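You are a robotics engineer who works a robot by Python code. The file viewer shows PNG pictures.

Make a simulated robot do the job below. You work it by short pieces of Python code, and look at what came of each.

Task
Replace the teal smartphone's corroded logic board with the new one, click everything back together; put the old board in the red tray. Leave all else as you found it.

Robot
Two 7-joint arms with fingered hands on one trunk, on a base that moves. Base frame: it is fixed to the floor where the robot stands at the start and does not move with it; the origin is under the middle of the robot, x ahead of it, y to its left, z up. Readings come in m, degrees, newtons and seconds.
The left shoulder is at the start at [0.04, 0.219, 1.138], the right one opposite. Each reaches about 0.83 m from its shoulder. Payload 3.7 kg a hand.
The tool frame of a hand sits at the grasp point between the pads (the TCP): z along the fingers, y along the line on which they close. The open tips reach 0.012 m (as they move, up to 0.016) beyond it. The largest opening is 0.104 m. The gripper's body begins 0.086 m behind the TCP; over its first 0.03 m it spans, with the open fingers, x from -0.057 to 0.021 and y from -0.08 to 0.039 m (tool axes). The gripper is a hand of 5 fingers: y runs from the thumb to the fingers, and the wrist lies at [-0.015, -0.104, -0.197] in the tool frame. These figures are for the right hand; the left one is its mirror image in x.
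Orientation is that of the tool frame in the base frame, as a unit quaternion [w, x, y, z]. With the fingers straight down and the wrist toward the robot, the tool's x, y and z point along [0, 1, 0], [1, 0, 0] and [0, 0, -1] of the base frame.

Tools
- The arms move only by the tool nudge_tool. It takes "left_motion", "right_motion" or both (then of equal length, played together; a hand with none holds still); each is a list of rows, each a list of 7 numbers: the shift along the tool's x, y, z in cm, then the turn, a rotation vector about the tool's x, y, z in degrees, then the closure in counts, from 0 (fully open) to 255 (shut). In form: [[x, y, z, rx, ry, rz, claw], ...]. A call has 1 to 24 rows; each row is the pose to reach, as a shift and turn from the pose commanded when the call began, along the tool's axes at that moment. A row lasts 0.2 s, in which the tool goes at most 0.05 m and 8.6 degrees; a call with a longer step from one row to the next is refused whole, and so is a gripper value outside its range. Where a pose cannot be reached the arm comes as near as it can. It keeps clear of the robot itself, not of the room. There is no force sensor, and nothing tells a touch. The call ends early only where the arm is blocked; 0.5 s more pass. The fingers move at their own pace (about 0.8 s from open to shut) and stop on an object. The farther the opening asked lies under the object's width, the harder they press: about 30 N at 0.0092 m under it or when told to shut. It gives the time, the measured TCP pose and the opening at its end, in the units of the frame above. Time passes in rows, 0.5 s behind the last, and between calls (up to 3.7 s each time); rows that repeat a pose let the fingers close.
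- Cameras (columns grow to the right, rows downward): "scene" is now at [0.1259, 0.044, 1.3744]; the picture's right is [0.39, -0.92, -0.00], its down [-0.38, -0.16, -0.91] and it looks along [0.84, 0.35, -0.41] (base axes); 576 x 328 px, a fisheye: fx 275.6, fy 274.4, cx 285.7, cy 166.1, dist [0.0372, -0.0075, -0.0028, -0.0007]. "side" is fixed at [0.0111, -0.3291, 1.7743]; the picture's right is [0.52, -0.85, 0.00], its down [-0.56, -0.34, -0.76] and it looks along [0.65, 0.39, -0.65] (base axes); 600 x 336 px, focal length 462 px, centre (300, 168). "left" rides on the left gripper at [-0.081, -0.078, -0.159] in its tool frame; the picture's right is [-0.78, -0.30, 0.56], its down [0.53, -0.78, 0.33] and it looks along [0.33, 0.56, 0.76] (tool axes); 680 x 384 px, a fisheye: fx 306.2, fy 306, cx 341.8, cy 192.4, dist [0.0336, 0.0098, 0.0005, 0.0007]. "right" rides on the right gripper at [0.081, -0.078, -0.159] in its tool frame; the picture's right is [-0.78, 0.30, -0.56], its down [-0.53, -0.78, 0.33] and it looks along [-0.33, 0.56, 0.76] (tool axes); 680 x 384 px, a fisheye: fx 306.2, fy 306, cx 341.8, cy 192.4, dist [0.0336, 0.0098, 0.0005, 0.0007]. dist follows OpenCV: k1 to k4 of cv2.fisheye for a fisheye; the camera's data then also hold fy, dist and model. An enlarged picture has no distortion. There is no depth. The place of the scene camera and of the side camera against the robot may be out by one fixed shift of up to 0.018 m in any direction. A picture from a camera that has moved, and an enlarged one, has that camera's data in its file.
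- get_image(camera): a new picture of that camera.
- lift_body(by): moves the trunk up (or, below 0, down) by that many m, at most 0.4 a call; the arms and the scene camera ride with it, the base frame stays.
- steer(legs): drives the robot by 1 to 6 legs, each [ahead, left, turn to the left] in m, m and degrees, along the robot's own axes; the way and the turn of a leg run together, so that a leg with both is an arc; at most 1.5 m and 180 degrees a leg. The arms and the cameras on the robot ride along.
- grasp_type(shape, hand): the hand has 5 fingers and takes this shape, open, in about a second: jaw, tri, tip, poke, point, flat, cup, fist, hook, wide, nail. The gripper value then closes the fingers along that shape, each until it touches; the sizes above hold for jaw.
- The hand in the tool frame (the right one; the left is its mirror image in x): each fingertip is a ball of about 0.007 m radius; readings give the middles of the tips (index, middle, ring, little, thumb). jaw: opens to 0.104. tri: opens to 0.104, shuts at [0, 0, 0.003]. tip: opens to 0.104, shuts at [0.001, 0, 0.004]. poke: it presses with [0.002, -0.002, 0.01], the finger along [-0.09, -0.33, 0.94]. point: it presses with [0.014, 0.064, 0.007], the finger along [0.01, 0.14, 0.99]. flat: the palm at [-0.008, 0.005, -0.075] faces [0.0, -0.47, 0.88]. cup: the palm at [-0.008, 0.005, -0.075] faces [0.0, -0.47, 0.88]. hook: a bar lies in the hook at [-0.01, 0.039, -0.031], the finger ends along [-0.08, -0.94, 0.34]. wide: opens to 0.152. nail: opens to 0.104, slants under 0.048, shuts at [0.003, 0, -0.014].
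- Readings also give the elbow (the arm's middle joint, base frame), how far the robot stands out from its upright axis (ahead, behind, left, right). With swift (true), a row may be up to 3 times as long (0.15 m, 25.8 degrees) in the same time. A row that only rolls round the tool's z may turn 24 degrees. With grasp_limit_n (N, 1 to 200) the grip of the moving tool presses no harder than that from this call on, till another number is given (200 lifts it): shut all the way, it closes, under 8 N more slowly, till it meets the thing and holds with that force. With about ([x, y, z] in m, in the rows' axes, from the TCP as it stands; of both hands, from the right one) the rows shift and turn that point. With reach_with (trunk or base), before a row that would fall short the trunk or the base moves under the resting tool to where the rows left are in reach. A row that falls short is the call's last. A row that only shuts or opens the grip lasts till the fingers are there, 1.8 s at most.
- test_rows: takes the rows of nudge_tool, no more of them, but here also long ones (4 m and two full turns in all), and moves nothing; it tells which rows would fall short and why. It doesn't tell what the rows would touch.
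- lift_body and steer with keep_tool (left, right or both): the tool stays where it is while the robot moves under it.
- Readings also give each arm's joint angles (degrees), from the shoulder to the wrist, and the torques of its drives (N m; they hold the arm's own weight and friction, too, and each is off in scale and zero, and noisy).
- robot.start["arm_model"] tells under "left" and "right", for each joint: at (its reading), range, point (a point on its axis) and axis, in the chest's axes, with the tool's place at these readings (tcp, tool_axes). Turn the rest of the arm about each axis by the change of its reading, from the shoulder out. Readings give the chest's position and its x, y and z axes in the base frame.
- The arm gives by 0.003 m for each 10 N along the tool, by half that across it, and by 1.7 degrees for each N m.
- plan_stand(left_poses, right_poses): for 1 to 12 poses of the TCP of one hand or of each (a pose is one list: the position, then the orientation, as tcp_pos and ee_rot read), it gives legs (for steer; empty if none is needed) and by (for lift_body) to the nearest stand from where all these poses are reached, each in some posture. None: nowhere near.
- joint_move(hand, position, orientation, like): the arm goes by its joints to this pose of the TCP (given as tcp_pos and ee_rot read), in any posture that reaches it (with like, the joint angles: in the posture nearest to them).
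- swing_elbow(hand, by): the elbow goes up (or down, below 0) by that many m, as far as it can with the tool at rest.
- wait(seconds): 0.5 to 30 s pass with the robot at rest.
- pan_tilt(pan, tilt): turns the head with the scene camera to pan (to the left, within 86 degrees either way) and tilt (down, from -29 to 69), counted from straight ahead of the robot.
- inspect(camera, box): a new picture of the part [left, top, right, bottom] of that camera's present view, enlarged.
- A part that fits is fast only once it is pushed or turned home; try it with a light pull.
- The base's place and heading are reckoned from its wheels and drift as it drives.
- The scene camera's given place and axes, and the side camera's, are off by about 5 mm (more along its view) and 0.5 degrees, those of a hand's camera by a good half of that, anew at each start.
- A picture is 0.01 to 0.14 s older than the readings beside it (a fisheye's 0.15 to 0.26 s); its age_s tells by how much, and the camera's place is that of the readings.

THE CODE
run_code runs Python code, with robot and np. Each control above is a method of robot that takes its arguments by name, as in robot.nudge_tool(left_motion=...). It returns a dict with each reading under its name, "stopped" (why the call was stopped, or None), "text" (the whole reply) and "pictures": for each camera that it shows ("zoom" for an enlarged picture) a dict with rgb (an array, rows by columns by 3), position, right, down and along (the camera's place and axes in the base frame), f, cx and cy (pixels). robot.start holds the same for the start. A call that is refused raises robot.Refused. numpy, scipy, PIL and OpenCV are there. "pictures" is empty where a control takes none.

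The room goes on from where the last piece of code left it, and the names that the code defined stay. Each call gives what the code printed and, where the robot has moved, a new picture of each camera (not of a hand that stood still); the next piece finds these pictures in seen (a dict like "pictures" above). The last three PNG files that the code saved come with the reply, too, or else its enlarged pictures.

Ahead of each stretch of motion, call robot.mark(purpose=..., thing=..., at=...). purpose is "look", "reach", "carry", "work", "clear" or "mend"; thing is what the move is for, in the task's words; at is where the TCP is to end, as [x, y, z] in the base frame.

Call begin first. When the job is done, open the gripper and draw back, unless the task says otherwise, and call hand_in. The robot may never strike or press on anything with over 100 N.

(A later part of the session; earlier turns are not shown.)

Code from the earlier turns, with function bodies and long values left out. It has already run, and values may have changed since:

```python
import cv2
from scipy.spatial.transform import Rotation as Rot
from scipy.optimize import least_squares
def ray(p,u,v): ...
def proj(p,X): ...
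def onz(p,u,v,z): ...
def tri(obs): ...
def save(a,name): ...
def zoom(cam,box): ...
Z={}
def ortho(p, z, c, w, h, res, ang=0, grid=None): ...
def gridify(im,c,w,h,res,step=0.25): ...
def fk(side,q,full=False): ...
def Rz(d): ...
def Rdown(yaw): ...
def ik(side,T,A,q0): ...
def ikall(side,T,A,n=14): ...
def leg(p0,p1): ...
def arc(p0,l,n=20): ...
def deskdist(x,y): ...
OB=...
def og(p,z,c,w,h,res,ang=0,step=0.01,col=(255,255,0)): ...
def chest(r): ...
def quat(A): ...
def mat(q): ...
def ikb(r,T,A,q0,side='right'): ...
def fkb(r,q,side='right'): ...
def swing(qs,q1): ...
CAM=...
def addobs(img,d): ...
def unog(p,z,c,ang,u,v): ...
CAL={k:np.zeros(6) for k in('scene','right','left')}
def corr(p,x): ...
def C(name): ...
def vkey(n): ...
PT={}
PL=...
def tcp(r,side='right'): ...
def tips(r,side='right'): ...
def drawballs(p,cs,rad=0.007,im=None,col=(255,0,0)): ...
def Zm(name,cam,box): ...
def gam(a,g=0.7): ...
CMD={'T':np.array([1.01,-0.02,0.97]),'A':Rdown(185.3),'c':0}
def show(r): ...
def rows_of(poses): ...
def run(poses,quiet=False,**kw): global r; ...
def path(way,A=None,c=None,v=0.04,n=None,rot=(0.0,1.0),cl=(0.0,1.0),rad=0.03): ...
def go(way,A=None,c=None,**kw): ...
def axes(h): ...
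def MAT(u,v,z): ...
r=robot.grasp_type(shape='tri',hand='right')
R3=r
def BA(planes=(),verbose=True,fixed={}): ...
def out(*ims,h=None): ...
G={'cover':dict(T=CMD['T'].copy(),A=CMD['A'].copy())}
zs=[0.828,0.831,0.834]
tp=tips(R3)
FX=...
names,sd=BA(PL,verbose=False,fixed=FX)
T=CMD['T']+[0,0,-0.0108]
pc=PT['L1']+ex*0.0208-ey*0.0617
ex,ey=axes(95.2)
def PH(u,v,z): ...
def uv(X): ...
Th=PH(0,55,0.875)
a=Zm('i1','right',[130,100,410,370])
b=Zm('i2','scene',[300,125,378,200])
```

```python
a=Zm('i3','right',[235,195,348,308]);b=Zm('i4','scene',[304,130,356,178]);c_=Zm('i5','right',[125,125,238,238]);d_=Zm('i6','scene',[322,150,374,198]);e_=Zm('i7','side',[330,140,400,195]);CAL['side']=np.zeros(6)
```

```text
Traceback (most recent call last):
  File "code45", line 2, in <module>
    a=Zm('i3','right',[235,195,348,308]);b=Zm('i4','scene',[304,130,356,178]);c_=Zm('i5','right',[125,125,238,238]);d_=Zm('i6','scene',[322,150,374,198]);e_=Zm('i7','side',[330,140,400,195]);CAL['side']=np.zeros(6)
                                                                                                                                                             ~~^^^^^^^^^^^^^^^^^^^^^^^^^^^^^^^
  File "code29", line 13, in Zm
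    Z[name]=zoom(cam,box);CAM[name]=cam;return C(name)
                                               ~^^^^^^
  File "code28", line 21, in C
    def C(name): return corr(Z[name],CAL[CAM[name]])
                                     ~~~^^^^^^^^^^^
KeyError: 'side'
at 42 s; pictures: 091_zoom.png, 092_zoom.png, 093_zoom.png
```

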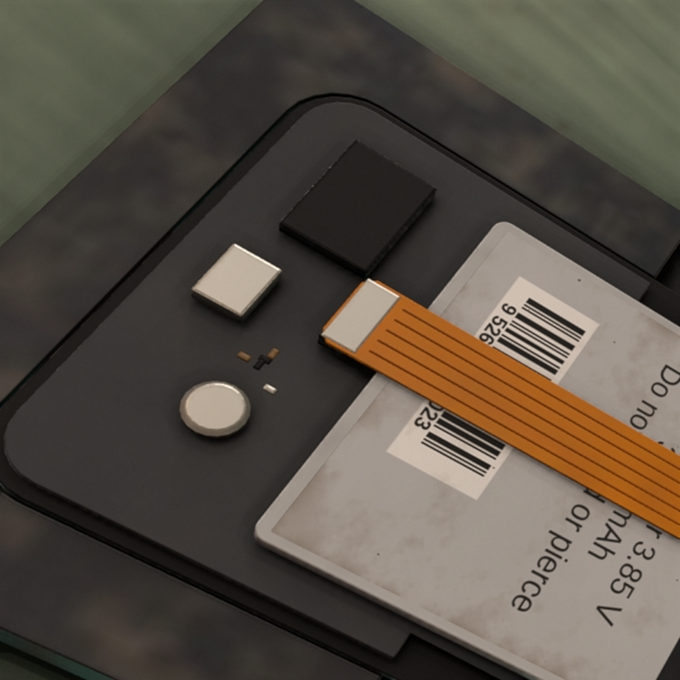

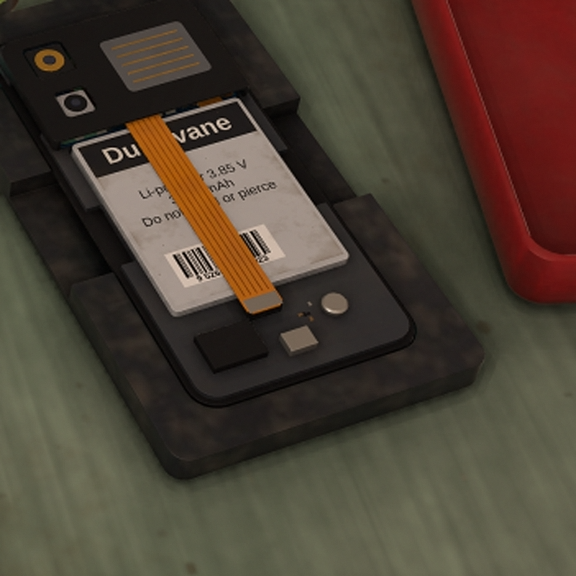

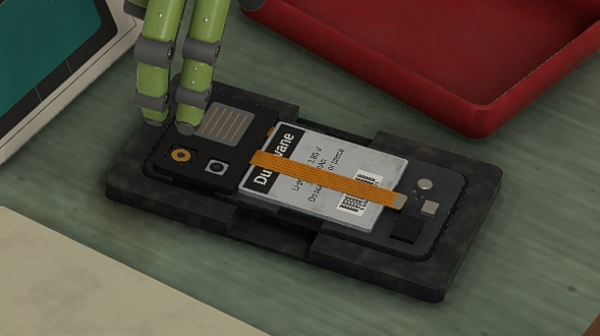

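```python
def bright(a,g=0.55,k=1.0): return np.clip(255*(np.asarray(a)/255.*k)**g,0,255).astype(np.uint8)
def big(a,s): return cv2.resize(a,None,fx=s,fy=s,interpolation=cv2.INTER_CUBIC)
out(big(bright(Z['i3']['rgb'],0.6,2),1.5))
out(big(bright(Z['i4']['rgb'],0.6,2),1.75))
```

```text
at 42 s; pictures: v015.png, v016.png
```

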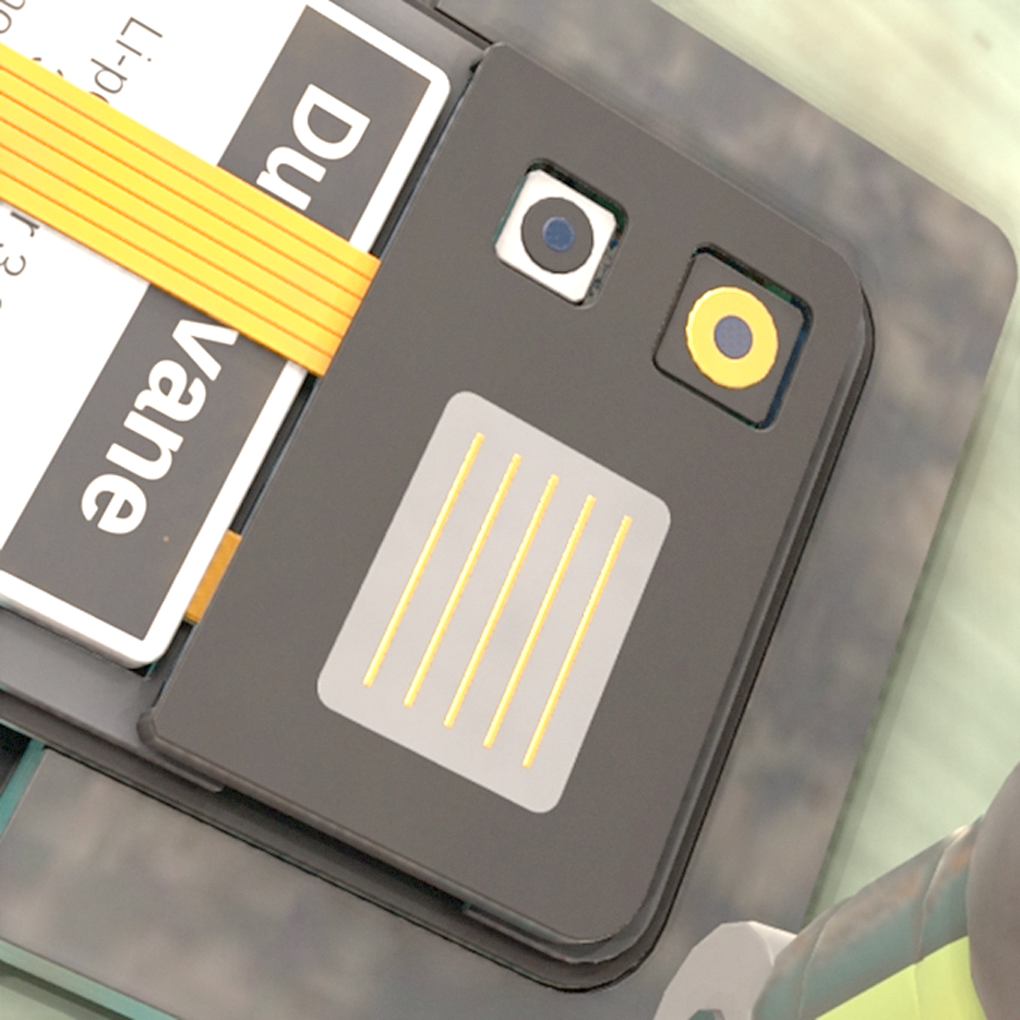

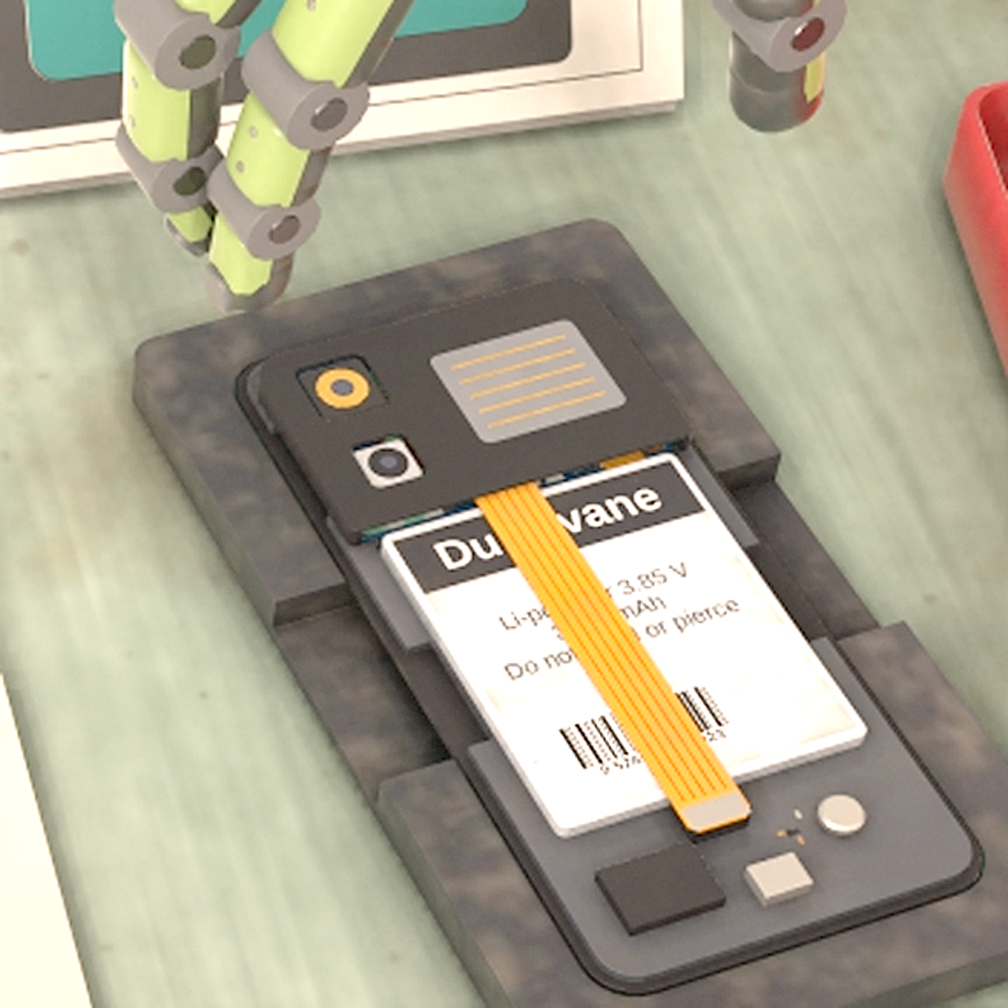

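```python
def sc(d,s): return {k:((u+0.5)/s-0.5,(v+0.5)/s-0.5) for k,(u,v) in d.items()}
addobs('i3',sc({'gold':(732,337),'grey':(558,234),'l1a':(480,434),'l1b':(369,686),'l5a':(627,517),'l5b':(528,767),'bandUL':(436,85),'bandUR':(143,640)},1.5))
addobs('i4',sc({'gold':(342,387),'grey':(387,462),'l1a':(488,427),'l1b':(604,396),'l5a':(453,369),'l5b':(566,336),'bandUL':(392,544),'bandUR':(673,459),'stiff':(716,811),'vib':(842,813),'usb':(778,874),'smd1':(799,839),'smd2':(798,815),'spkLR':(725,897),'spkUL':(596,880),'frL':(468,746)},1.75))
addobs('i5',{'stiff':(362,315),'vib':(215,406),'usb':(237,280),'smd1':(244,356),'smd2':(270,388),'spkLR':(280,226),'spkUL':(435,188),'frL':(650,285)})
PL2=PL+[['l1a','l1b','l5a','l5b'],['bandUL','bandUR'],['smd1','smd2']]
names,sd=BA(PL2,fixed=FX)
pc=PT['L1']+ex*0.0208-ey*0.0617
for k in('L1','L2','gold','grey','l1a','l1b','l5a','l5b','bandUL','bandUR','stiff','vib','usb','smd1','smd2','spkLR','spkUL','frL','cam1','sLL'): print(k,uv(PT[k]))
```

```text
scene [10.76  2.19 -1.47  1.77  2.86  4.74] sd [1.79 1.72 1.32 2.77 2.76 1.89]
right [ 0.58  2.45  3.55 -7.83 -1.2   2.09] sd [0.66 0.64 0.94 1.74 1.75 1.87]
left [-1.29  0.09  0.19  0.54 -0.01 -0.7 ] sd [1.34 1.28 1.44 3.07 3.18 2.89]
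cost 81.1149068475528 {'m1': (0.8, 1.8), 'm3': (1.4, 2.2), 'm5': (1.5, 3.2), 'n2': (1.1, 1.5), 'a2': (2.0, 3.6), 'e2': (1.2, 1.7), 'e3': (0.5, 0.8), 'e1': (0.5, 0.7), 'm2': (1.3, 3.3), 'm4': (1.0, 1.7), 'n1': (1.4, 2.2), 'a1': (1.0, 1.7), 'n3': (1.9, 2.6), 'p1': (0.8, 1.2), 'a3': (0.8, 1.0), 'p3': (0.5, 0.5), 't2': (0.2, 0.2), 't3': (0.6, 0.6), 't1': (0.4, 0.4), 't4': (1.3, 1.3), 'a4': (0.4, 0.6), 'a5': (1.2, 2.1), 'c1': (0.6, 0.9), 'a7': (0.1, 0.1), 'a6': (0.9, 1.1), 'a8': (0.2, 0.2), 'i3': (0.4, 0.6), 'i4': (1.1, 2.5), 'i5': (0.4, 0.8)}
   left [ 0.5424 -0.097   1.1232] [-0.05  0.    0.01  0.08 -0.   -0.1 ]
   right [0.7405 0.0534 0.9893] [ 0.08 -0.39  0.31  0.85  0.71  0.35]
   right [ 0.7878 -0.0025  1.144 ] [-0.1   0.29  0.23  0.3  -0.41 -2.95]
   right [ 1.0959 -0.0934  1.1288] [-0.14  1.06  0.24 -1.54  2.58  0.85]
   right [1.1454 0.0582 1.0351] [-0.14  0.02 -0.07 -0.12 -0.3   0.21]
   right [1.1514 0.0013 1.0236] [ 0.34 -0.64 -0.8  -0.41 -2.97  1.07]
   scene [ 0.8101 -0.3143  1.328 ] [ 0.08 -0.05  0.04  0.45  0.71 -0.36]
   scene [ 0.8114 -0.3146  1.3279] [-0.02  0.01  0.1  -0.07  0.22 -0.93]
   scene [ 0.8124 -0.3147  1.3259] [-0.13 -0.08  0.03  0.56 -1.74 -0.3 ]
   scene [ 0.8125 -0.3156  1.3276] [ 0.07 -0.02 -0.05 -0.08  0.72  0.82]
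   scene [ 0.8126 -0.3152  1.3271] [ 0.02  0.14 -0.13 -0.8   0.02  1.  ]
L1 [-20.8  61.7 822.3]
L2 [-21.3  41.2 822.4]
gold [-22.5  62.4 820.4]
grey [-22.7  42.4 819.8]
l1a [ -1.6  43.2 820.7]
l1b [ 22.4  43.4 820.7]
l5a [ -1.4  59.2 820.8]
l5b [ 22.5  59.5 820.8]
bandUL [-29.9  25.7 818.8]
bandUR [ 26.9  25.  819. ]
stiff [ -5.9 -51.  819.7]
vib [ 15.  -58.1 818. ]
usb [ -1.8 -66.3 818.6]
smd1 [  6.5 -59.7 816.3]
smd2 [  8.8 -54.6 816.3]
spkLR [-12.3 -67.  818. ]
spkUL [-30.8 -54.9 817.1]
frL [-37.  -20.7 815.7]
cam1 [-401.3  -51.8  812.5]
sLL [-179.2  -76.   814.7]
at 42 s; pictures: none, as the robot has not moved
```

```python
addobs('i1',{'j1':(199,342),'j2':(324,400),'j3':(303,439)})
zb=0.8208
out(bright(og(C('i3'),zb,PH(0,52,0),0.09,0.07,0.0001,95.2,0.005),0.6,2),bright(og(C('i4'),zb,PH(0,52,0),0.09,0.07,0.0001,95.2,0.005),0.6,2))
out(bright(og(C('i1'),0.814,pc,0.12,0.2,0.0002,95.2,0.01),0.6,2),bright(og(C('i2'),0.814,pc,0.12,0.2,0.0002,95.2,0.01),0.6,2))
```

```text
at 42 s; pictures: v017.png, v018.png
```

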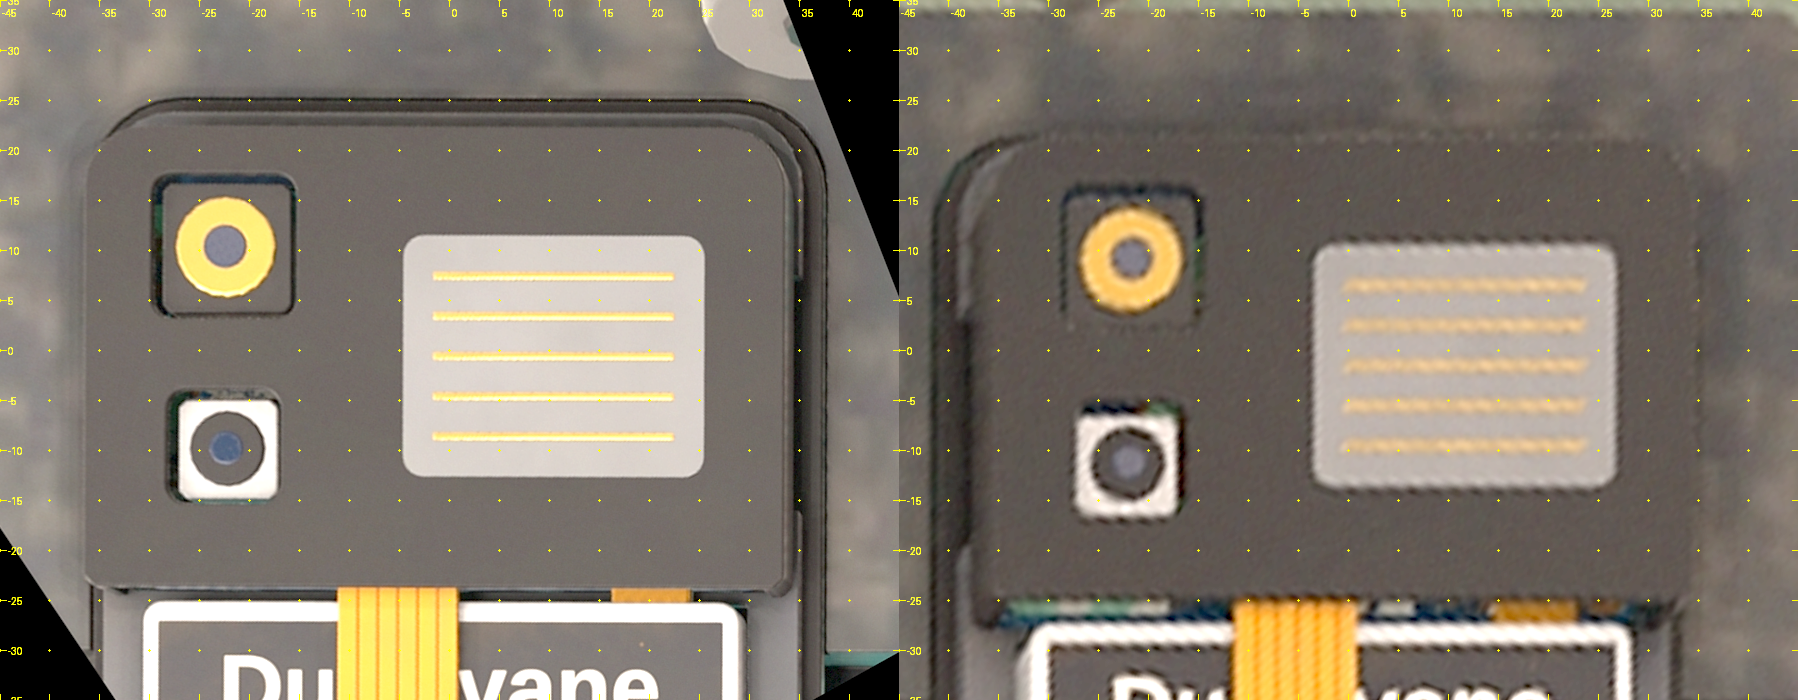

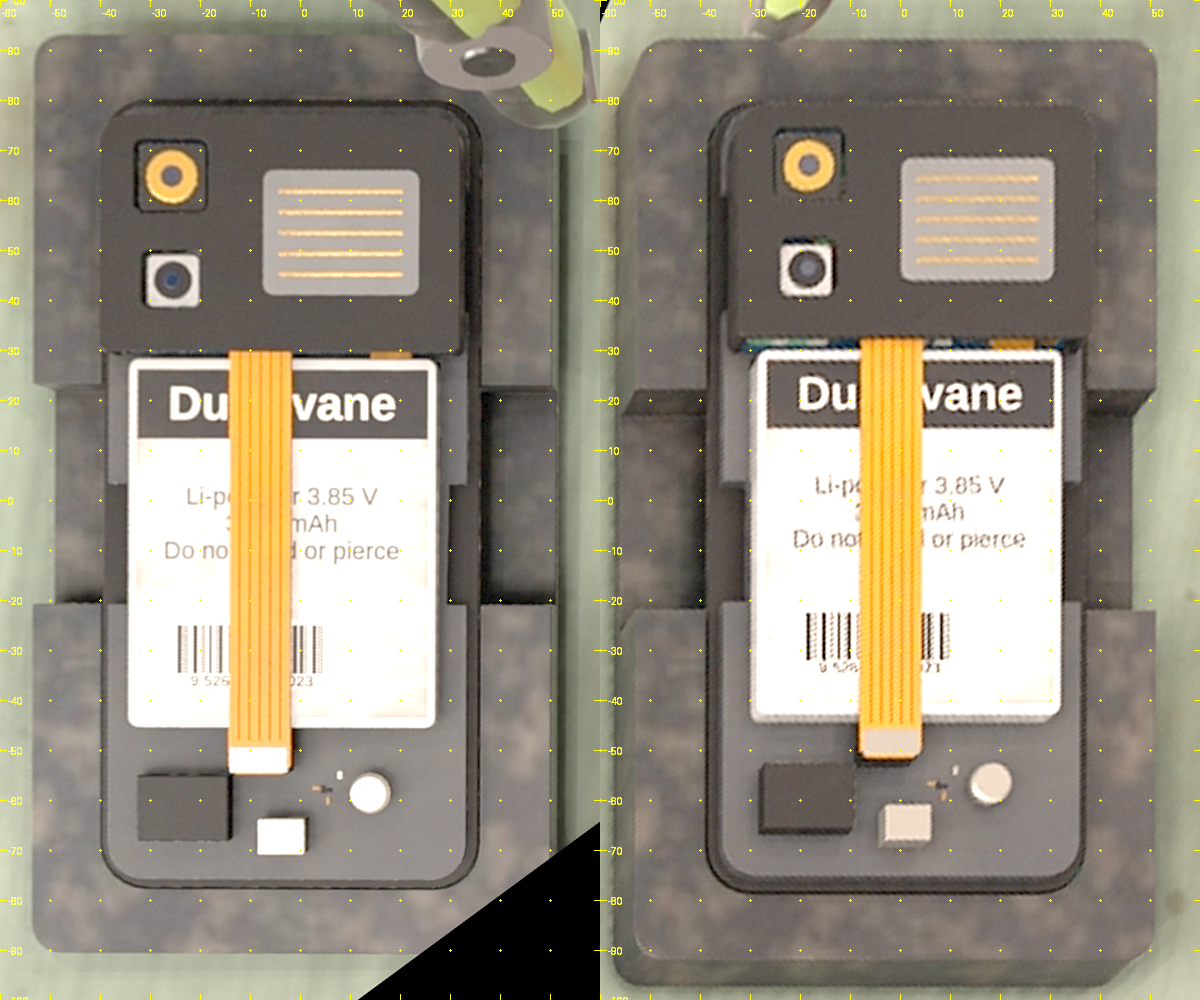

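```python
Zm('i8','scene',[292,122,382,204])
a=Z['p1']['rgb'];b=Z['i8']['rgb']
def gray(a): return cv2.cvtColor(np.ascontiguousarray(a),cv2.COLOR_RGB2GRAY).astype(np.float32)
def shift(a,b,box,mask=None,init=(0,0)):
    x0,y0,x1,y1=box;m=np.zeros(a.shape[:2],np.uint8);m[y0:y1,x0:x1]=255
    W=np.array([[1,0,init[0]],[0,1,init[1]]],np.float32)
    cc,W=cv2.findTransformECC(gray(a),gray(b),W,cv2.MOTION_TRANSLATION,(3,200,1e-6),m,3)
    return round(cc,3),W[:,2]
for n,bx in {'tray':(500,300,576,390),'traytop':(425,35,500,100),'jig near':(235,470,330,520),'jig right':(470,390,520,450),'jig left':(60,150,100,220),'mat':(0,400,90,570)}.items():
    try: print(n,shift(a,b,bx))
    except Exception as e: print(n,'fail')
```

```text
tray (0.987, array([ 0.1193, -2.6952], dtype=float32))
traytop (0.99, array([-0.4525, -3.7049], dtype=float32))
jig near (0.997, array([-1.3843, -2.4294], dtype=float32))
jig right (0.994, array([-0.7245, -3.2932], dtype=float32))
jig left (0.989, array([-1.3899, -3.5389], dtype=float32))
mat (0.999, array([-2.0877, -2.0175], dtype=float32))
at 42 s; pictures: 094_zoom.png
```

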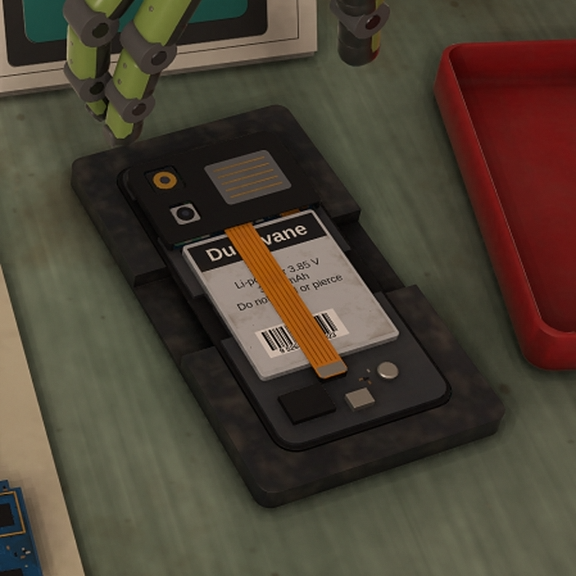

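```python
for k in('j1','j2','j3'): OB.pop(k,None)
VO={}
def C(name):
    x=CAL.get(CAM[name],np.zeros(6))+VO.get(vkey(name),0)
    return corr(Z[name],x)
def solve_view(obs,prior=(0.0006,0.002),sig=1.0):
    """obs: list of (image name, X, u, v); sets the view's offset"""
    n0=obs[0][0];base=CAL.get(CAM[n0],np.zeros(6))
    def f(x):
        return np.r_[np.concatenate([(proj(corr(Z[n],base+x/1000),X)-[u,v])/sig for n,X,u,v in obs]),x/1000/np.r_[[prior[0]]*3,[prior[1]]*3]]
    s=least_squares(f,np.zeros(6),loss='soft_l1',f_scale=2);VO[vkey(n0)]=s.x/1000
    return np.round(s.x,2),np.round(np.sqrt(np.mean(s.fun[:-6]**2)),2)
byv={}
for k,o in OB.items():
    if k in PT:
        for a,u,v in o: byv.setdefault(vkey(a),[]).append((a,PT[k],u,v))
for v,o in byv.items(): print(v[0],solve_view(o,(0.0004,0.0015),1.2))
def hp(g,s=12): 
    g=np.log(g+8); return cv2.GaussianBlur(g,(0,0),1.0)-cv2.GaussianBlur(g,(0,0),s)
def ncc_h(pa,pb,c,w,h,zs,res=0.0002):
    o=[]
    for z in zs:
        a=hp(gray(ortho(pa,z,c,w,h,res,95.2)),8);b=hp(gray(ortho(pb,z,c,w,h,res,95.2)),8)
        a=cv2.GaussianBlur(a,(0,0),1.5);b=cv2.GaussianBlur(b,(0,0),1.5)
        o.append(np.corrcoef(a.ravel(),b.ravel())[0,1])
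    i=int(np.argmax(o));return round(zs[i]*1000,2),round(o[i],2)
zs=np.arange(0.800,0.824,0.0002)
for n,(u,v,w,h) in {'jig bottom':(-10,-84,50,8),'jig left low':(-46,-50,8,40),'jig left up':(-46,50,8,40),'jig top':(-15,86,40,8),'jig right low':(43,-40,8,25),'jig right up':(43,42,8,25),'barcode':(-19,-30,10,14),'text':(12,-5,20,16),'name':(12,18,18,10),'table':(-70,-30,16,60),'table2':(-20,-108,60,16),'antenna':(10,51,30,24),'smd':(7,-57,5,8)}.items():
    print(n,ncc_h(C('i1'),C('i8'),PH(u,v,0),w/1000,h/1000,zs))
```

```text
scene (array([-0.02,  0.01,  0.1 , -0.07,  0.22, -0.93]), np.float64(0.63))
right (array([-0.1 ,  0.29,  0.23,  0.3 , -0.41, -2.95]), np.float64(0.61))
left (array([-0.05,  0.  ,  0.01,  0.08, -0.  , -0.1 ]), np.float64(0.86))
right (array([-0.14,  1.06,  0.24, -1.54,  2.58,  0.85]), np.float64(0.78))
right (array([ 0.34, -0.64, -0.8 , -0.41, -2.97,  1.07]), np.float64(0.69))
right (array([ 0.08, -0.39,  0.31,  0.85,  0.71,  0.35]), np.float64(0.49))
scene (array([ 0.08, -0.05,  0.04,  0.45,  0.71, -0.36]), np.float64(0.3))
scene (array([ 0.07, -0.02, -0.05, -0.08,  0.72,  0.82]), np.float64(0.53))
scene (array([ 0.02,  0.14, -0.13, -0.8 ,  0.02,  1.  ]), np.float64(0.67))
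right (array([-0.14,  0.02, -0.07, -0.12, -0.3 ,  0.21]), np.float64(0.22))
scene (array([-0.13, -0.08,  0.03,  0.56, -1.74, -0.3 ]), np.float64(0.66))
jig bottom (np.float64(814.0), np.float64(0.92))
jig left low (np.float64(814.0), np.float64(0.94))
jig left up (np.float64(814.0), np.float64(0.85))
jig top (np.float64(813.8), np.float64(0.73))
jig right low (np.float64(814.2), np.float64(0.94))
jig right up (np.float64(814.0), np.float64(0.81))
barcode (np.float64(818.8), np.float64(0.94))
text (np.float64(819.0), np.float64(0.84))
name (np.float64(819.0), np.float64(0.79))
table (np.float64(801.2), np.float64(0.9))
table2 (np.float64(801.0), np.float64(0.09))
antenna (np.float64(821.6), np.float64(0.63))
smd (np.float64(816.4), np.float64(0.91))
at 42 s; pictures: none, as the robot has not moved
```

```python
NZ=[0]
def cur(cam):
    p=robot.get_image(camera=cam)['pictures'][cam]; NZ[0]+=1; n='f%d'%NZ[0]; Z[n]=p; CAM[n]=cam; return n
FULL={}
def full(cam):
    key=(cam,r['time_s'])
    if key not in FULL: FULL[key]=cur(cam)
    return FULL[key]
def look(cam,X,rad,name=None):
    """enlarged picture round the 3D point X, radius rad (m)"""
    p=C(full(cam)); X=np.array(X,float); q=proj(p,X); d=np.linalg.norm(X-p['position']); h=rad/d*p['f']
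    H,W=p['rgb'].shape[:2]; box=[max(0,q[0]-h),max(0,q[1]-h),min(W,q[0]+h),min(H,q[1]+h)]
    NZ[0]+=1; n=name or 'z%d'%NZ[0]; Z[n]=zoom(cam,box); CAM[n]=cam; return n
def inside(p,X,m=3):
    q=proj(p,X);H,W=p['rgb'].shape[:2]; return bool(np.all((q[...,0]>m)&(q[...,0]<W-m)&(q[...,1]>m)&(q[...,1]<H-m)) and np.all((np.array(X)-p['position'])@p['along']>0))
def best(names,X,s):
    cs=np.array([X+[a*s,b*s,0] for a in(-1,1) for b in(-1,1)]); ok=[n for n in names if inside(C(n),cs)]
    return max(ok,key=lambda n:Z[n]['f']) if ok else None
RES=0.00015
def prep(a):
    g=np.log(gray(a)+8); return cv2.GaussianBlur(g,(0,0),1.8)-cv2.GaussianBlur(g,(0,0),14)
def mkpatch(names,X,s=0.004,ang=95.2):
    n=best(names,X,s*1.5+0.003)
    if n is None: return None
    k=int(round(s/RES));m=20; w=(2*(k+m)+0.01)*RES
    return dict(X=np.array(X),t=prep(ortho(C(n),X[2],X,w,w,RES,ang))[m:-m,m:-m],k=k,ang=ang)
def match(p,pt,m=20):
    k=pt['k'];X=pt['X'];w=(2*(k+m)+0.01)*RES
    g=prep(ortho(p,X[2],X,w,w,RES,pt['ang'])); R_=cv2.matchTemplate(g,pt['t'],cv2.TM_CCOEFF_NORMED)
    j,i=np.unravel_index(np.argmax(R_),R_.shape)
    if min(i,j)<2 or max(i,j)>2*m-2: return None
    yy,xx=np.mgrid[-2:3,-2:3];Aq=np.stack([xx**2,yy**2,xx*yy,xx,yy,np.ones_like(xx)],-1).reshape(-1,6)
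    c=np.linalg.lstsq(Aq,R_[j-2:j+3,i-2:i+3].ravel(),rcond=None)[0];Hs=-np.array([[2*c[0],c[2]],[c[2],2*c[1]]])
    ev,V=np.linalg.eigh(Hs)
    if ev[0]<=0: return None
    d=np.clip(np.linalg.solve(Hs,c[3:5]),-1.5,1.5);e1,e2=axes(pt['ang'])
    Y=X+e1*(i+d[0]-m)*RES-e2*(j+d[1]-m)*RES
    cc=R_[j,i]; sig=np.sqrt(0.05*max(1-cc,0.02)/ev)*RES+0.00006
    B=np.stack([e1[:2],-e2[:2]],1)@V
    return Y,cc,(B/sig).T
def locate(names,MAP,thr=0.72,prior=(0.001,0.002),verbose=True):
    key=vkey(names[0]);base=CAL.get(CAM[names[0]],np.zeros(6))
    for it in range(2):
        obs=[]
        for pt in MAP:
            n=best(names,pt['X'],pt['k']*RES*1.5+0.001)
            if n is None: continue
            mm=match(C(n),pt,24 if it==0 else 14)
            if mm and mm[1]>thr: obs.append((n,pt['X'],proj(C(n),mm[0]),mm[2]))
        if len(obs)<3: print('locate: too few',len(obs));return None
        def f(x):
            ps={n:corr(Z[n],base+x/1000) for n in names}
            return np.r_[np.concatenate([W@(onz(ps[n],*q,X[2])-X)[:2] for n,X,q,W in obs]),x/1000/np.r_[[prior[0]]*3,[prior[1]]*3]]
        s=least_squares(f,VO.get(key,np.zeros(6))*1000,loss='soft_l1',f_scale=1.0)
        s=least_squares(f,s.x,loss='cauchy',f_scale=1.5);VO[key]=s.x/1000
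    if verbose: print('locate',CAM[names[0]],len(obs),'patches; offset',np.round(s.x,2),'median res %.2f'%np.median(np.abs(s.fun[:-6])))
    return s.x
ref=['i1','i3','i5']
MAP=[]
for u,v in [(u,-84.5) for u in range(-44,45,8)]+[(u,86) for u in range(-44,17,8)]+[(-46,v) for v in list(range(-76,-25,8))+list(range(29,80,8))]+[(43.5,v) for v in list(range(-76,-25,8))+list(range(29,68,8))]:
    pt=mkpatch(ref,PH(u,v,0.814),0.004)
    if pt: MAP.append(pt)
for u,v,z,s in [(7,-57,0.8163,0.0035),(15,-58,0.818,0.005),(-1.8,-66.3,0.8186,0.0055),(-30.5,-66,0.8178,0.003),(-51,-88,0.814,0.004),(-51,91,0.814,0.004),(-51,-22,0.814,0.004),(49,-22,0.814,0.004),(-51,24,0.814,0.004),(49,24,0.814,0.004),(-35,-72,0.8155,0.005),(31,-72,0.8155,0.005)]:
    pt=mkpatch(ref,PH(u,v,z),s)
    if pt: MAP.append(pt)
print(len(MAP))
print(VO[vkey('i8')]*1000);locate(['i8','i4'],MAP,0.6)
tp=tips(r)
ni=look('right',tp[0]*0.5+tp[1]*0.5,0.022);nt=look('right',tp[4],0.022);ns=look('scene',tp[[0,4]].mean(0),0.075)
out(gam(drawballs(C(ni),tp)),gam(drawballs(C(nt),tp)));out(big(gam(drawballs(C(ns),tp)),1.5))
```

```text
49
[-0.1327 -0.0764  0.0302  0.5638 -1.7394 -0.2953]
locate scene 38 patches; offset [-0.07 -0.96  1.28 -0.58 -1.18  1.37] median res 0.63
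at 42 s; pictures: v019.png, v020.png
```

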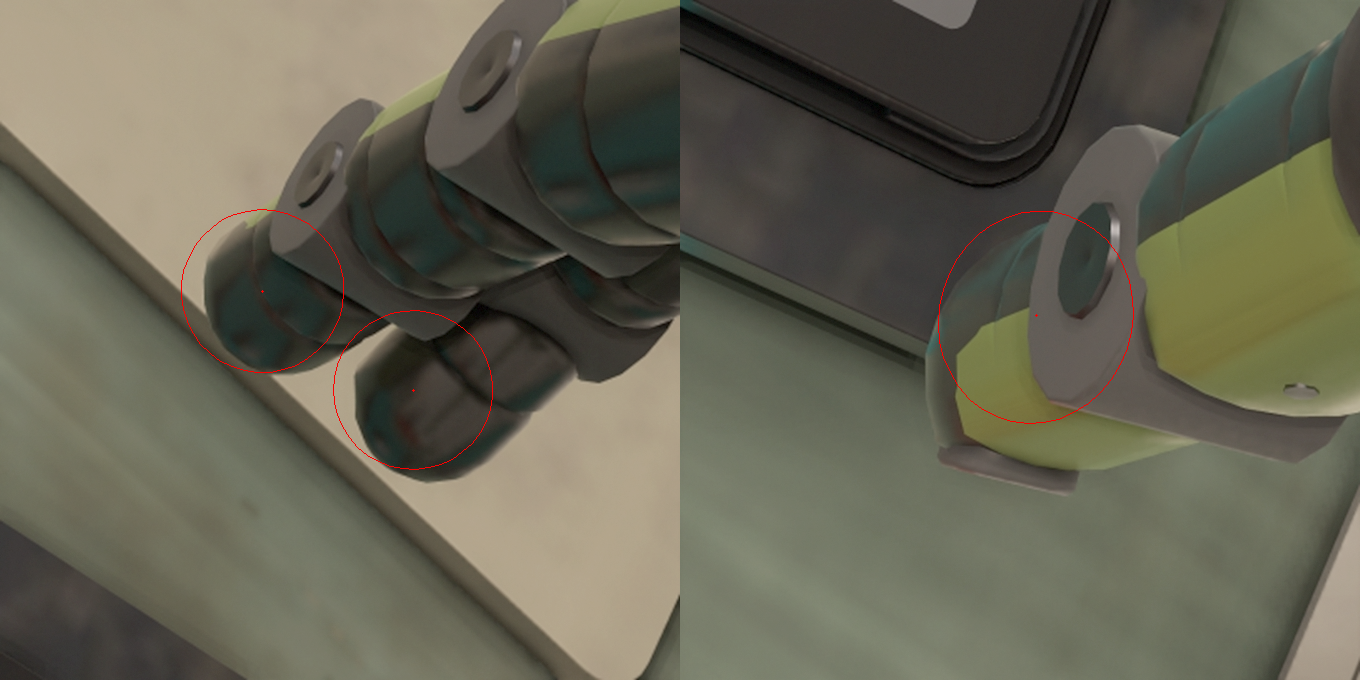

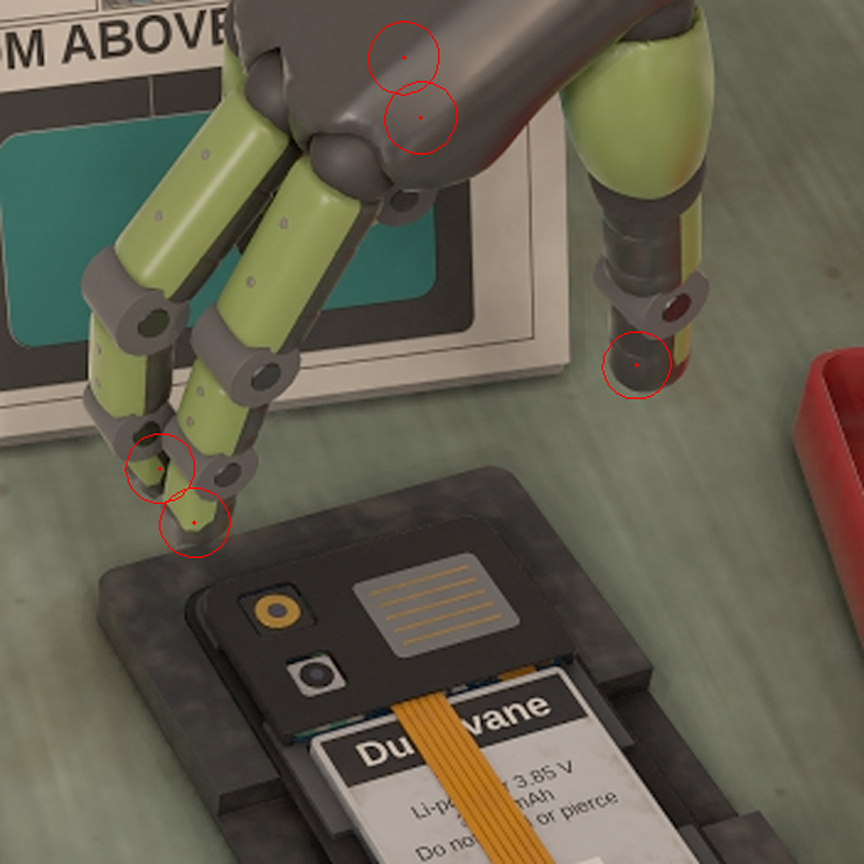

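```python
ci,e1=tri([(C(ni),278,300),(C(ns),197/1.5,517/1.5)]);ct,e2=tri([(C(nt),345,362),(C(ns),648/1.5,357/1.5)])
print(uv(ci),e1,uv(ct),e2,'read',uv(tp[0]),uv(tp[1]),uv(tp[4]),'cmd',uv(CMD['T']))
def camtool(n):
    """tool pose (TCP, axes) from a located hand-camera picture"""
    p=corr(Z[n],VO.get(vkey(n),np.zeros(6))); Rc=np.stack([p['right'],p['down'],p['along']],1)
    A=Rc@RC.T; return p['position']-A@OC,A
RC=np.array([[-0.776,0.2954,-0.5574],[-0.5352,-0.7759,0.334],[-0.3338,0.5575,0.7602]]).T;U_,_,V_=np.linalg.svd(RC);RC=U_@V_
OC=np.array([0.0807,-0.0784,-0.1592])
t,A=camtool('i1');print(uv(t),np.degrees(Rot.from_matrix(A@CMD['A'].T).as_rotvec()),A.T@(ci-t),A.T@(ct-t))
```

```text
[-51.8  48.4 871.5] [0.3, 0.3] [ 56.6  56.9 872.3] [0.3, 0.3] read [-52.5  47.4 870.6] [-52.7  64.  871.2] [ 53.6  56.5 871.6] cmd [  0.3  54.9 875. ]
[  0.8  56.6 875.5] [-0.1377 -0.1124 -0.0233] [0.0082 0.0526 0.004 ] [-0.0003 -0.0558  0.0033]
at 42 s; pictures: none, as the robot has not moved
```

```python
def status(cen=None,rad=0.075,MAP_=None,scene=True):
    cen=CMD['T'] if cen is None else cen
    n1=look('right',PH(0,0,0.815),0.11);n2=look('right',cen,rad*0.6);
    locate([n1,n2],MAP if MAP_ is None else MAP_)
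    t,A=camtool(n1);print('cam TCP',uv(t),'cmd',uv(CMD['T']),'read',uv(tcp(r)[0]),'rot',np.round(np.degrees(Rot.from_matrix(A@CMD['A'].T).as_rotvec()),2))
    n3=None
    if scene:
        n4=look('scene',PH(0,0,0.815),0.11);n3=look('scene',cen,rad);locate([n4,n3],MAP if MAP_ is None else MAP_,0.6)
    return n1,n2,n3
T=PH(-3.3,50.7,0.8245)
robot.mark(purpose='reach',thing='bracket over the logic board',at=list(T))
go([T+[0,0,0.015],T],c=58,v=0.02,cl=(0,0.6))
n1,n2,n3=status(rad=0.075)
n5=look('right',CMD['T'],0.06)
out(bright(drawballs(C(n5),tips(r)),0.6,1.5),bright(drawballs(C(n3),tips(r)),0.6,1.5))
```

```text
t 43.0 stop None tcp [1.0558 0.1241 0.8246] err mm [-1.1 -0.6  0.1] deg [-0.01  0.16 -0.09] w 0.0812 
  tips [0.009, 0.0469, 0.0054] [-0.0079, 0.0449, 0.0044] [0.0008, -0.0454, 0.0034] 
  q [62.4, 50.9, -62.5, 62.6, 109.5, -81.9, -84.3] tau [11.87, 4.79, 5.83, 2.23, 0.57, 0.03, -0.05] chest [0.7889, -0.4235, 1.1353]
locate right 32 patches; offset [ 1.91 -1.42  1.17  1.52 -1.79  1.16] median res 0.57
cam TCP [ -5.   50.9 825.6] cmd [ -3.3  50.7 824.5] read [ -4.4  50.2 824.6] rot [-0.27  0.06  0.01]
locate scene 26 patches; offset [ 0.12 -1.08  0.82 -0.75 -1.68  1.31] median res 0.71
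at 43 s; pictures: scene, right, side, v021.png
```

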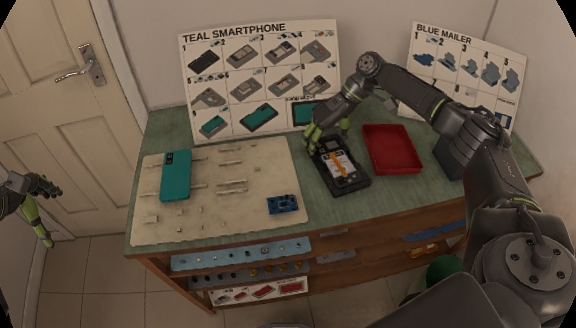

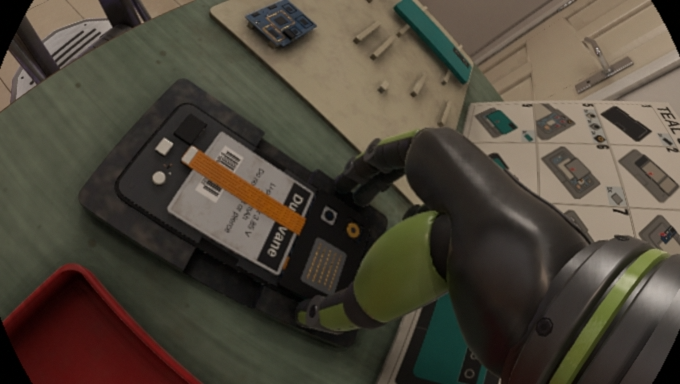

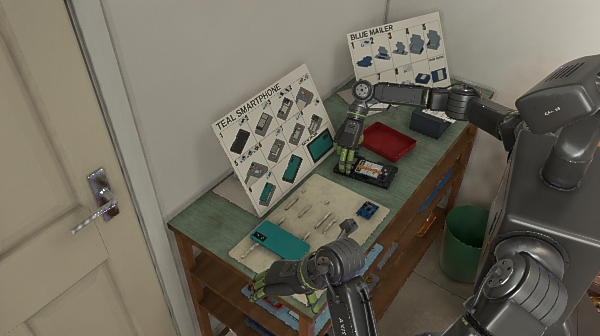

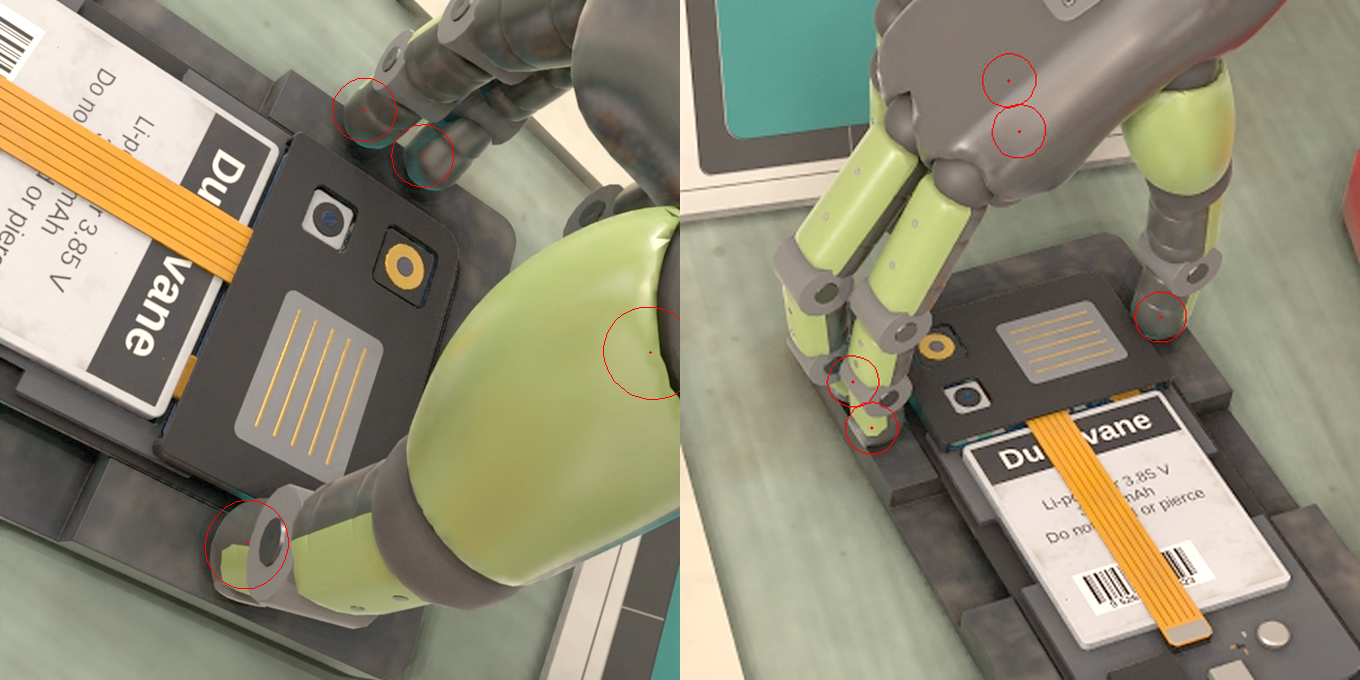

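```python
T=PH(-2.5,50.7,0.8233)
run([(T,CMD['A'],58),(T,CMD['A'],255)],grasp_limit_n=15)
n1,n2,n3=status(rad=0.075)
G['brk']=dict(T=CMD['T'].copy(),A=CMD['A'].copy(),cam=camtool(n1),img=n2,img1=n1)
n5=look('right',CMD['T'],0.06)
out(bright(drawballs(C(n5),tips(r)),0.6,1.5),bright(drawballs(C(n3),tips(r)),0.6,1.5))
```

```text
t 44.5 stop None tcp [1.0553 0.124  0.8244] err mm [-2.4 -0.8  1.1] deg [-0.1   0.4  -0.09] w 0.0692 
  tips [0.0088, 0.0377, 0.0042] [-0.0078, 0.0375, 0.0044] [0.0004, -0.0446, 0.0035] 
  q [62.3, 50.9, -62.4, 62.5, 109.6, -81.8, -84.6] tau [10.51, 6.17, 5.13, 1.51, -0.12, -0.03, -0.01] chest [0.7904, -0.4239, 1.1368]
locate right 33 patches; offset [ 1.46  0.59 -0.16 -0.04 -0.54 -0.61] median res 0.46
cam TCP [ -4.9  51.2 824.4] cmd [ -2.5  50.7 823.3] read [ -5.   50.1 824.4] rot [-0.16  0.28  0.03]
locate scene 28 patches; offset [ 0.51 -0.36  0.68  0.1  -2.08  1.23] median res 0.84
at 44 s; pictures: scene, right, side, v022.png
```

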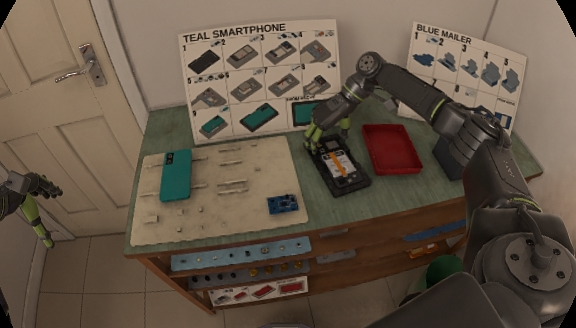

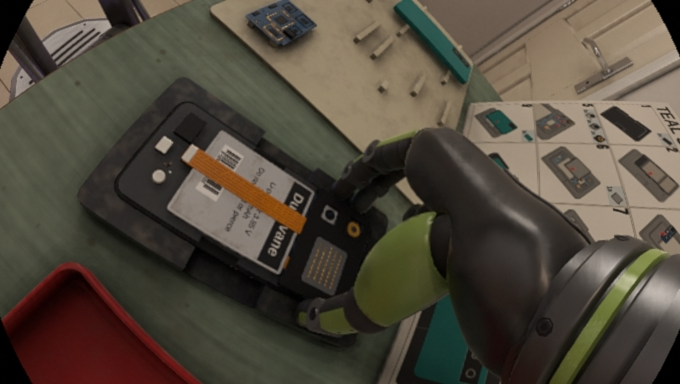

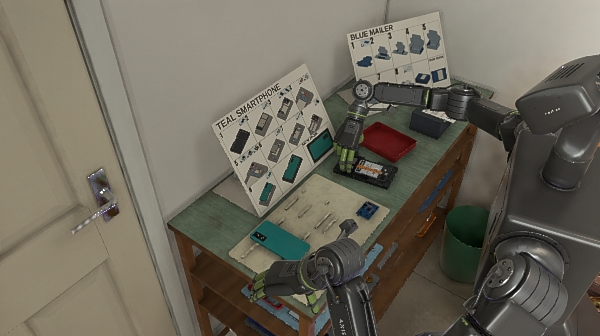

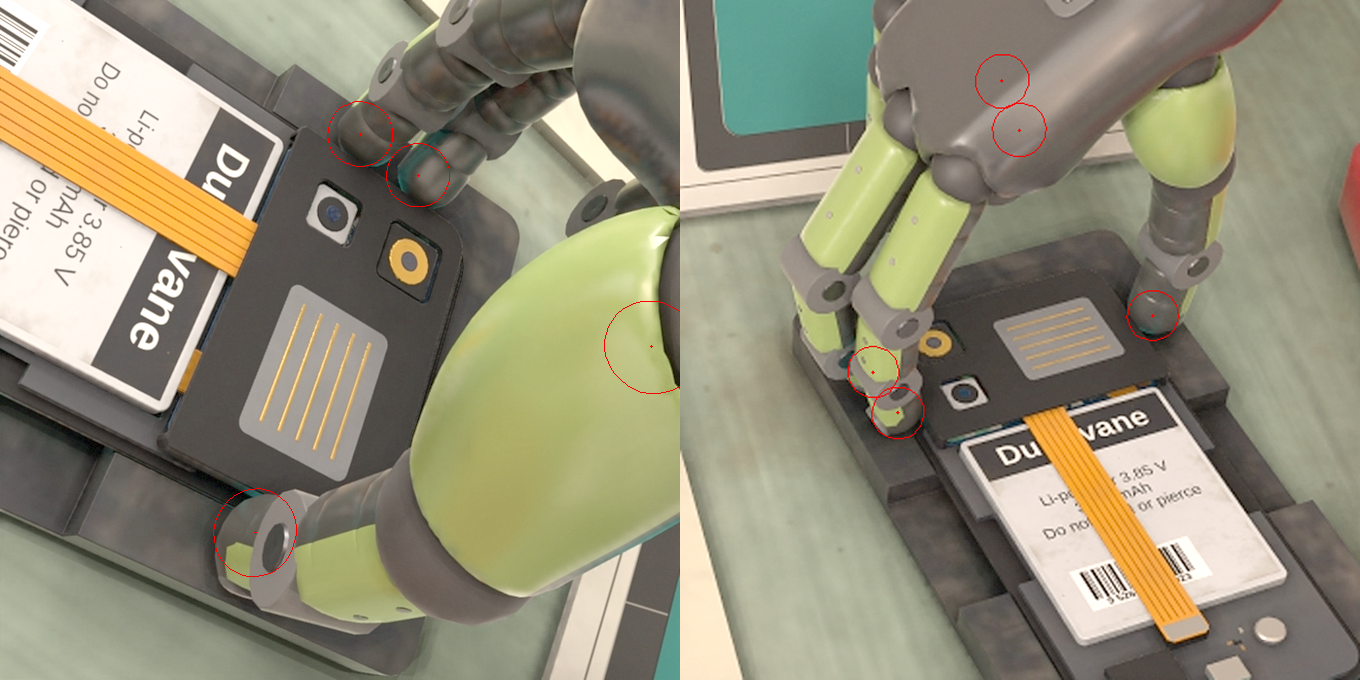

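```python
T=PH(-3.8,50.7,0.835)
robot.mark(purpose='work',thing='bracket over the logic board',at=list(T))
go([PH(-3.8,50.7,0.826),T],n=5,rad=0.001)
n1,n2,n3=status(rad=0.075)
n5=look('right',CMD['T'],0.06)
out(bright(C(n5)['rgb'],0.6,1.5),bright(C(n3)['rgb'],0.6,1.5))
```

```text
t 46.0 stop None tcp [1.0569 0.1249 0.8353] err mm [0.5 0.2 0.3] deg [-0.08  0.08 -0.09] w 0.0307 
  tips [0.0084, 0.0199, 0.0032] [-0.0102, 0.0199, 0.0028] [0.0012, -0.0181, 0.0021] 
  q [63.3, 51.3, -62.1, 63.3, 109.4, -82.8, -83.3] tau [12.12, 4.79, 6.21, 1.91, 0.59, 0.0, -0.06] chest [0.79, -0.423, 1.1352]
locate right 33 patches; offset [ 1.69 -0.23  0.22  0.73  1.03 -0.64] median res 0.52
cam TCP [ -4.8  51.9 835.1] cmd [ -3.8  50.7 835. ] read [ -3.3  50.8 835.3] rot [-0.13  0.04  0.02]
locate scene 37 patches; offset [-0.39 -1.56  2.08 -1.45 -0.65  1.42] median res 0.62
at 47 s; pictures: scene, right, side, v023.png
```

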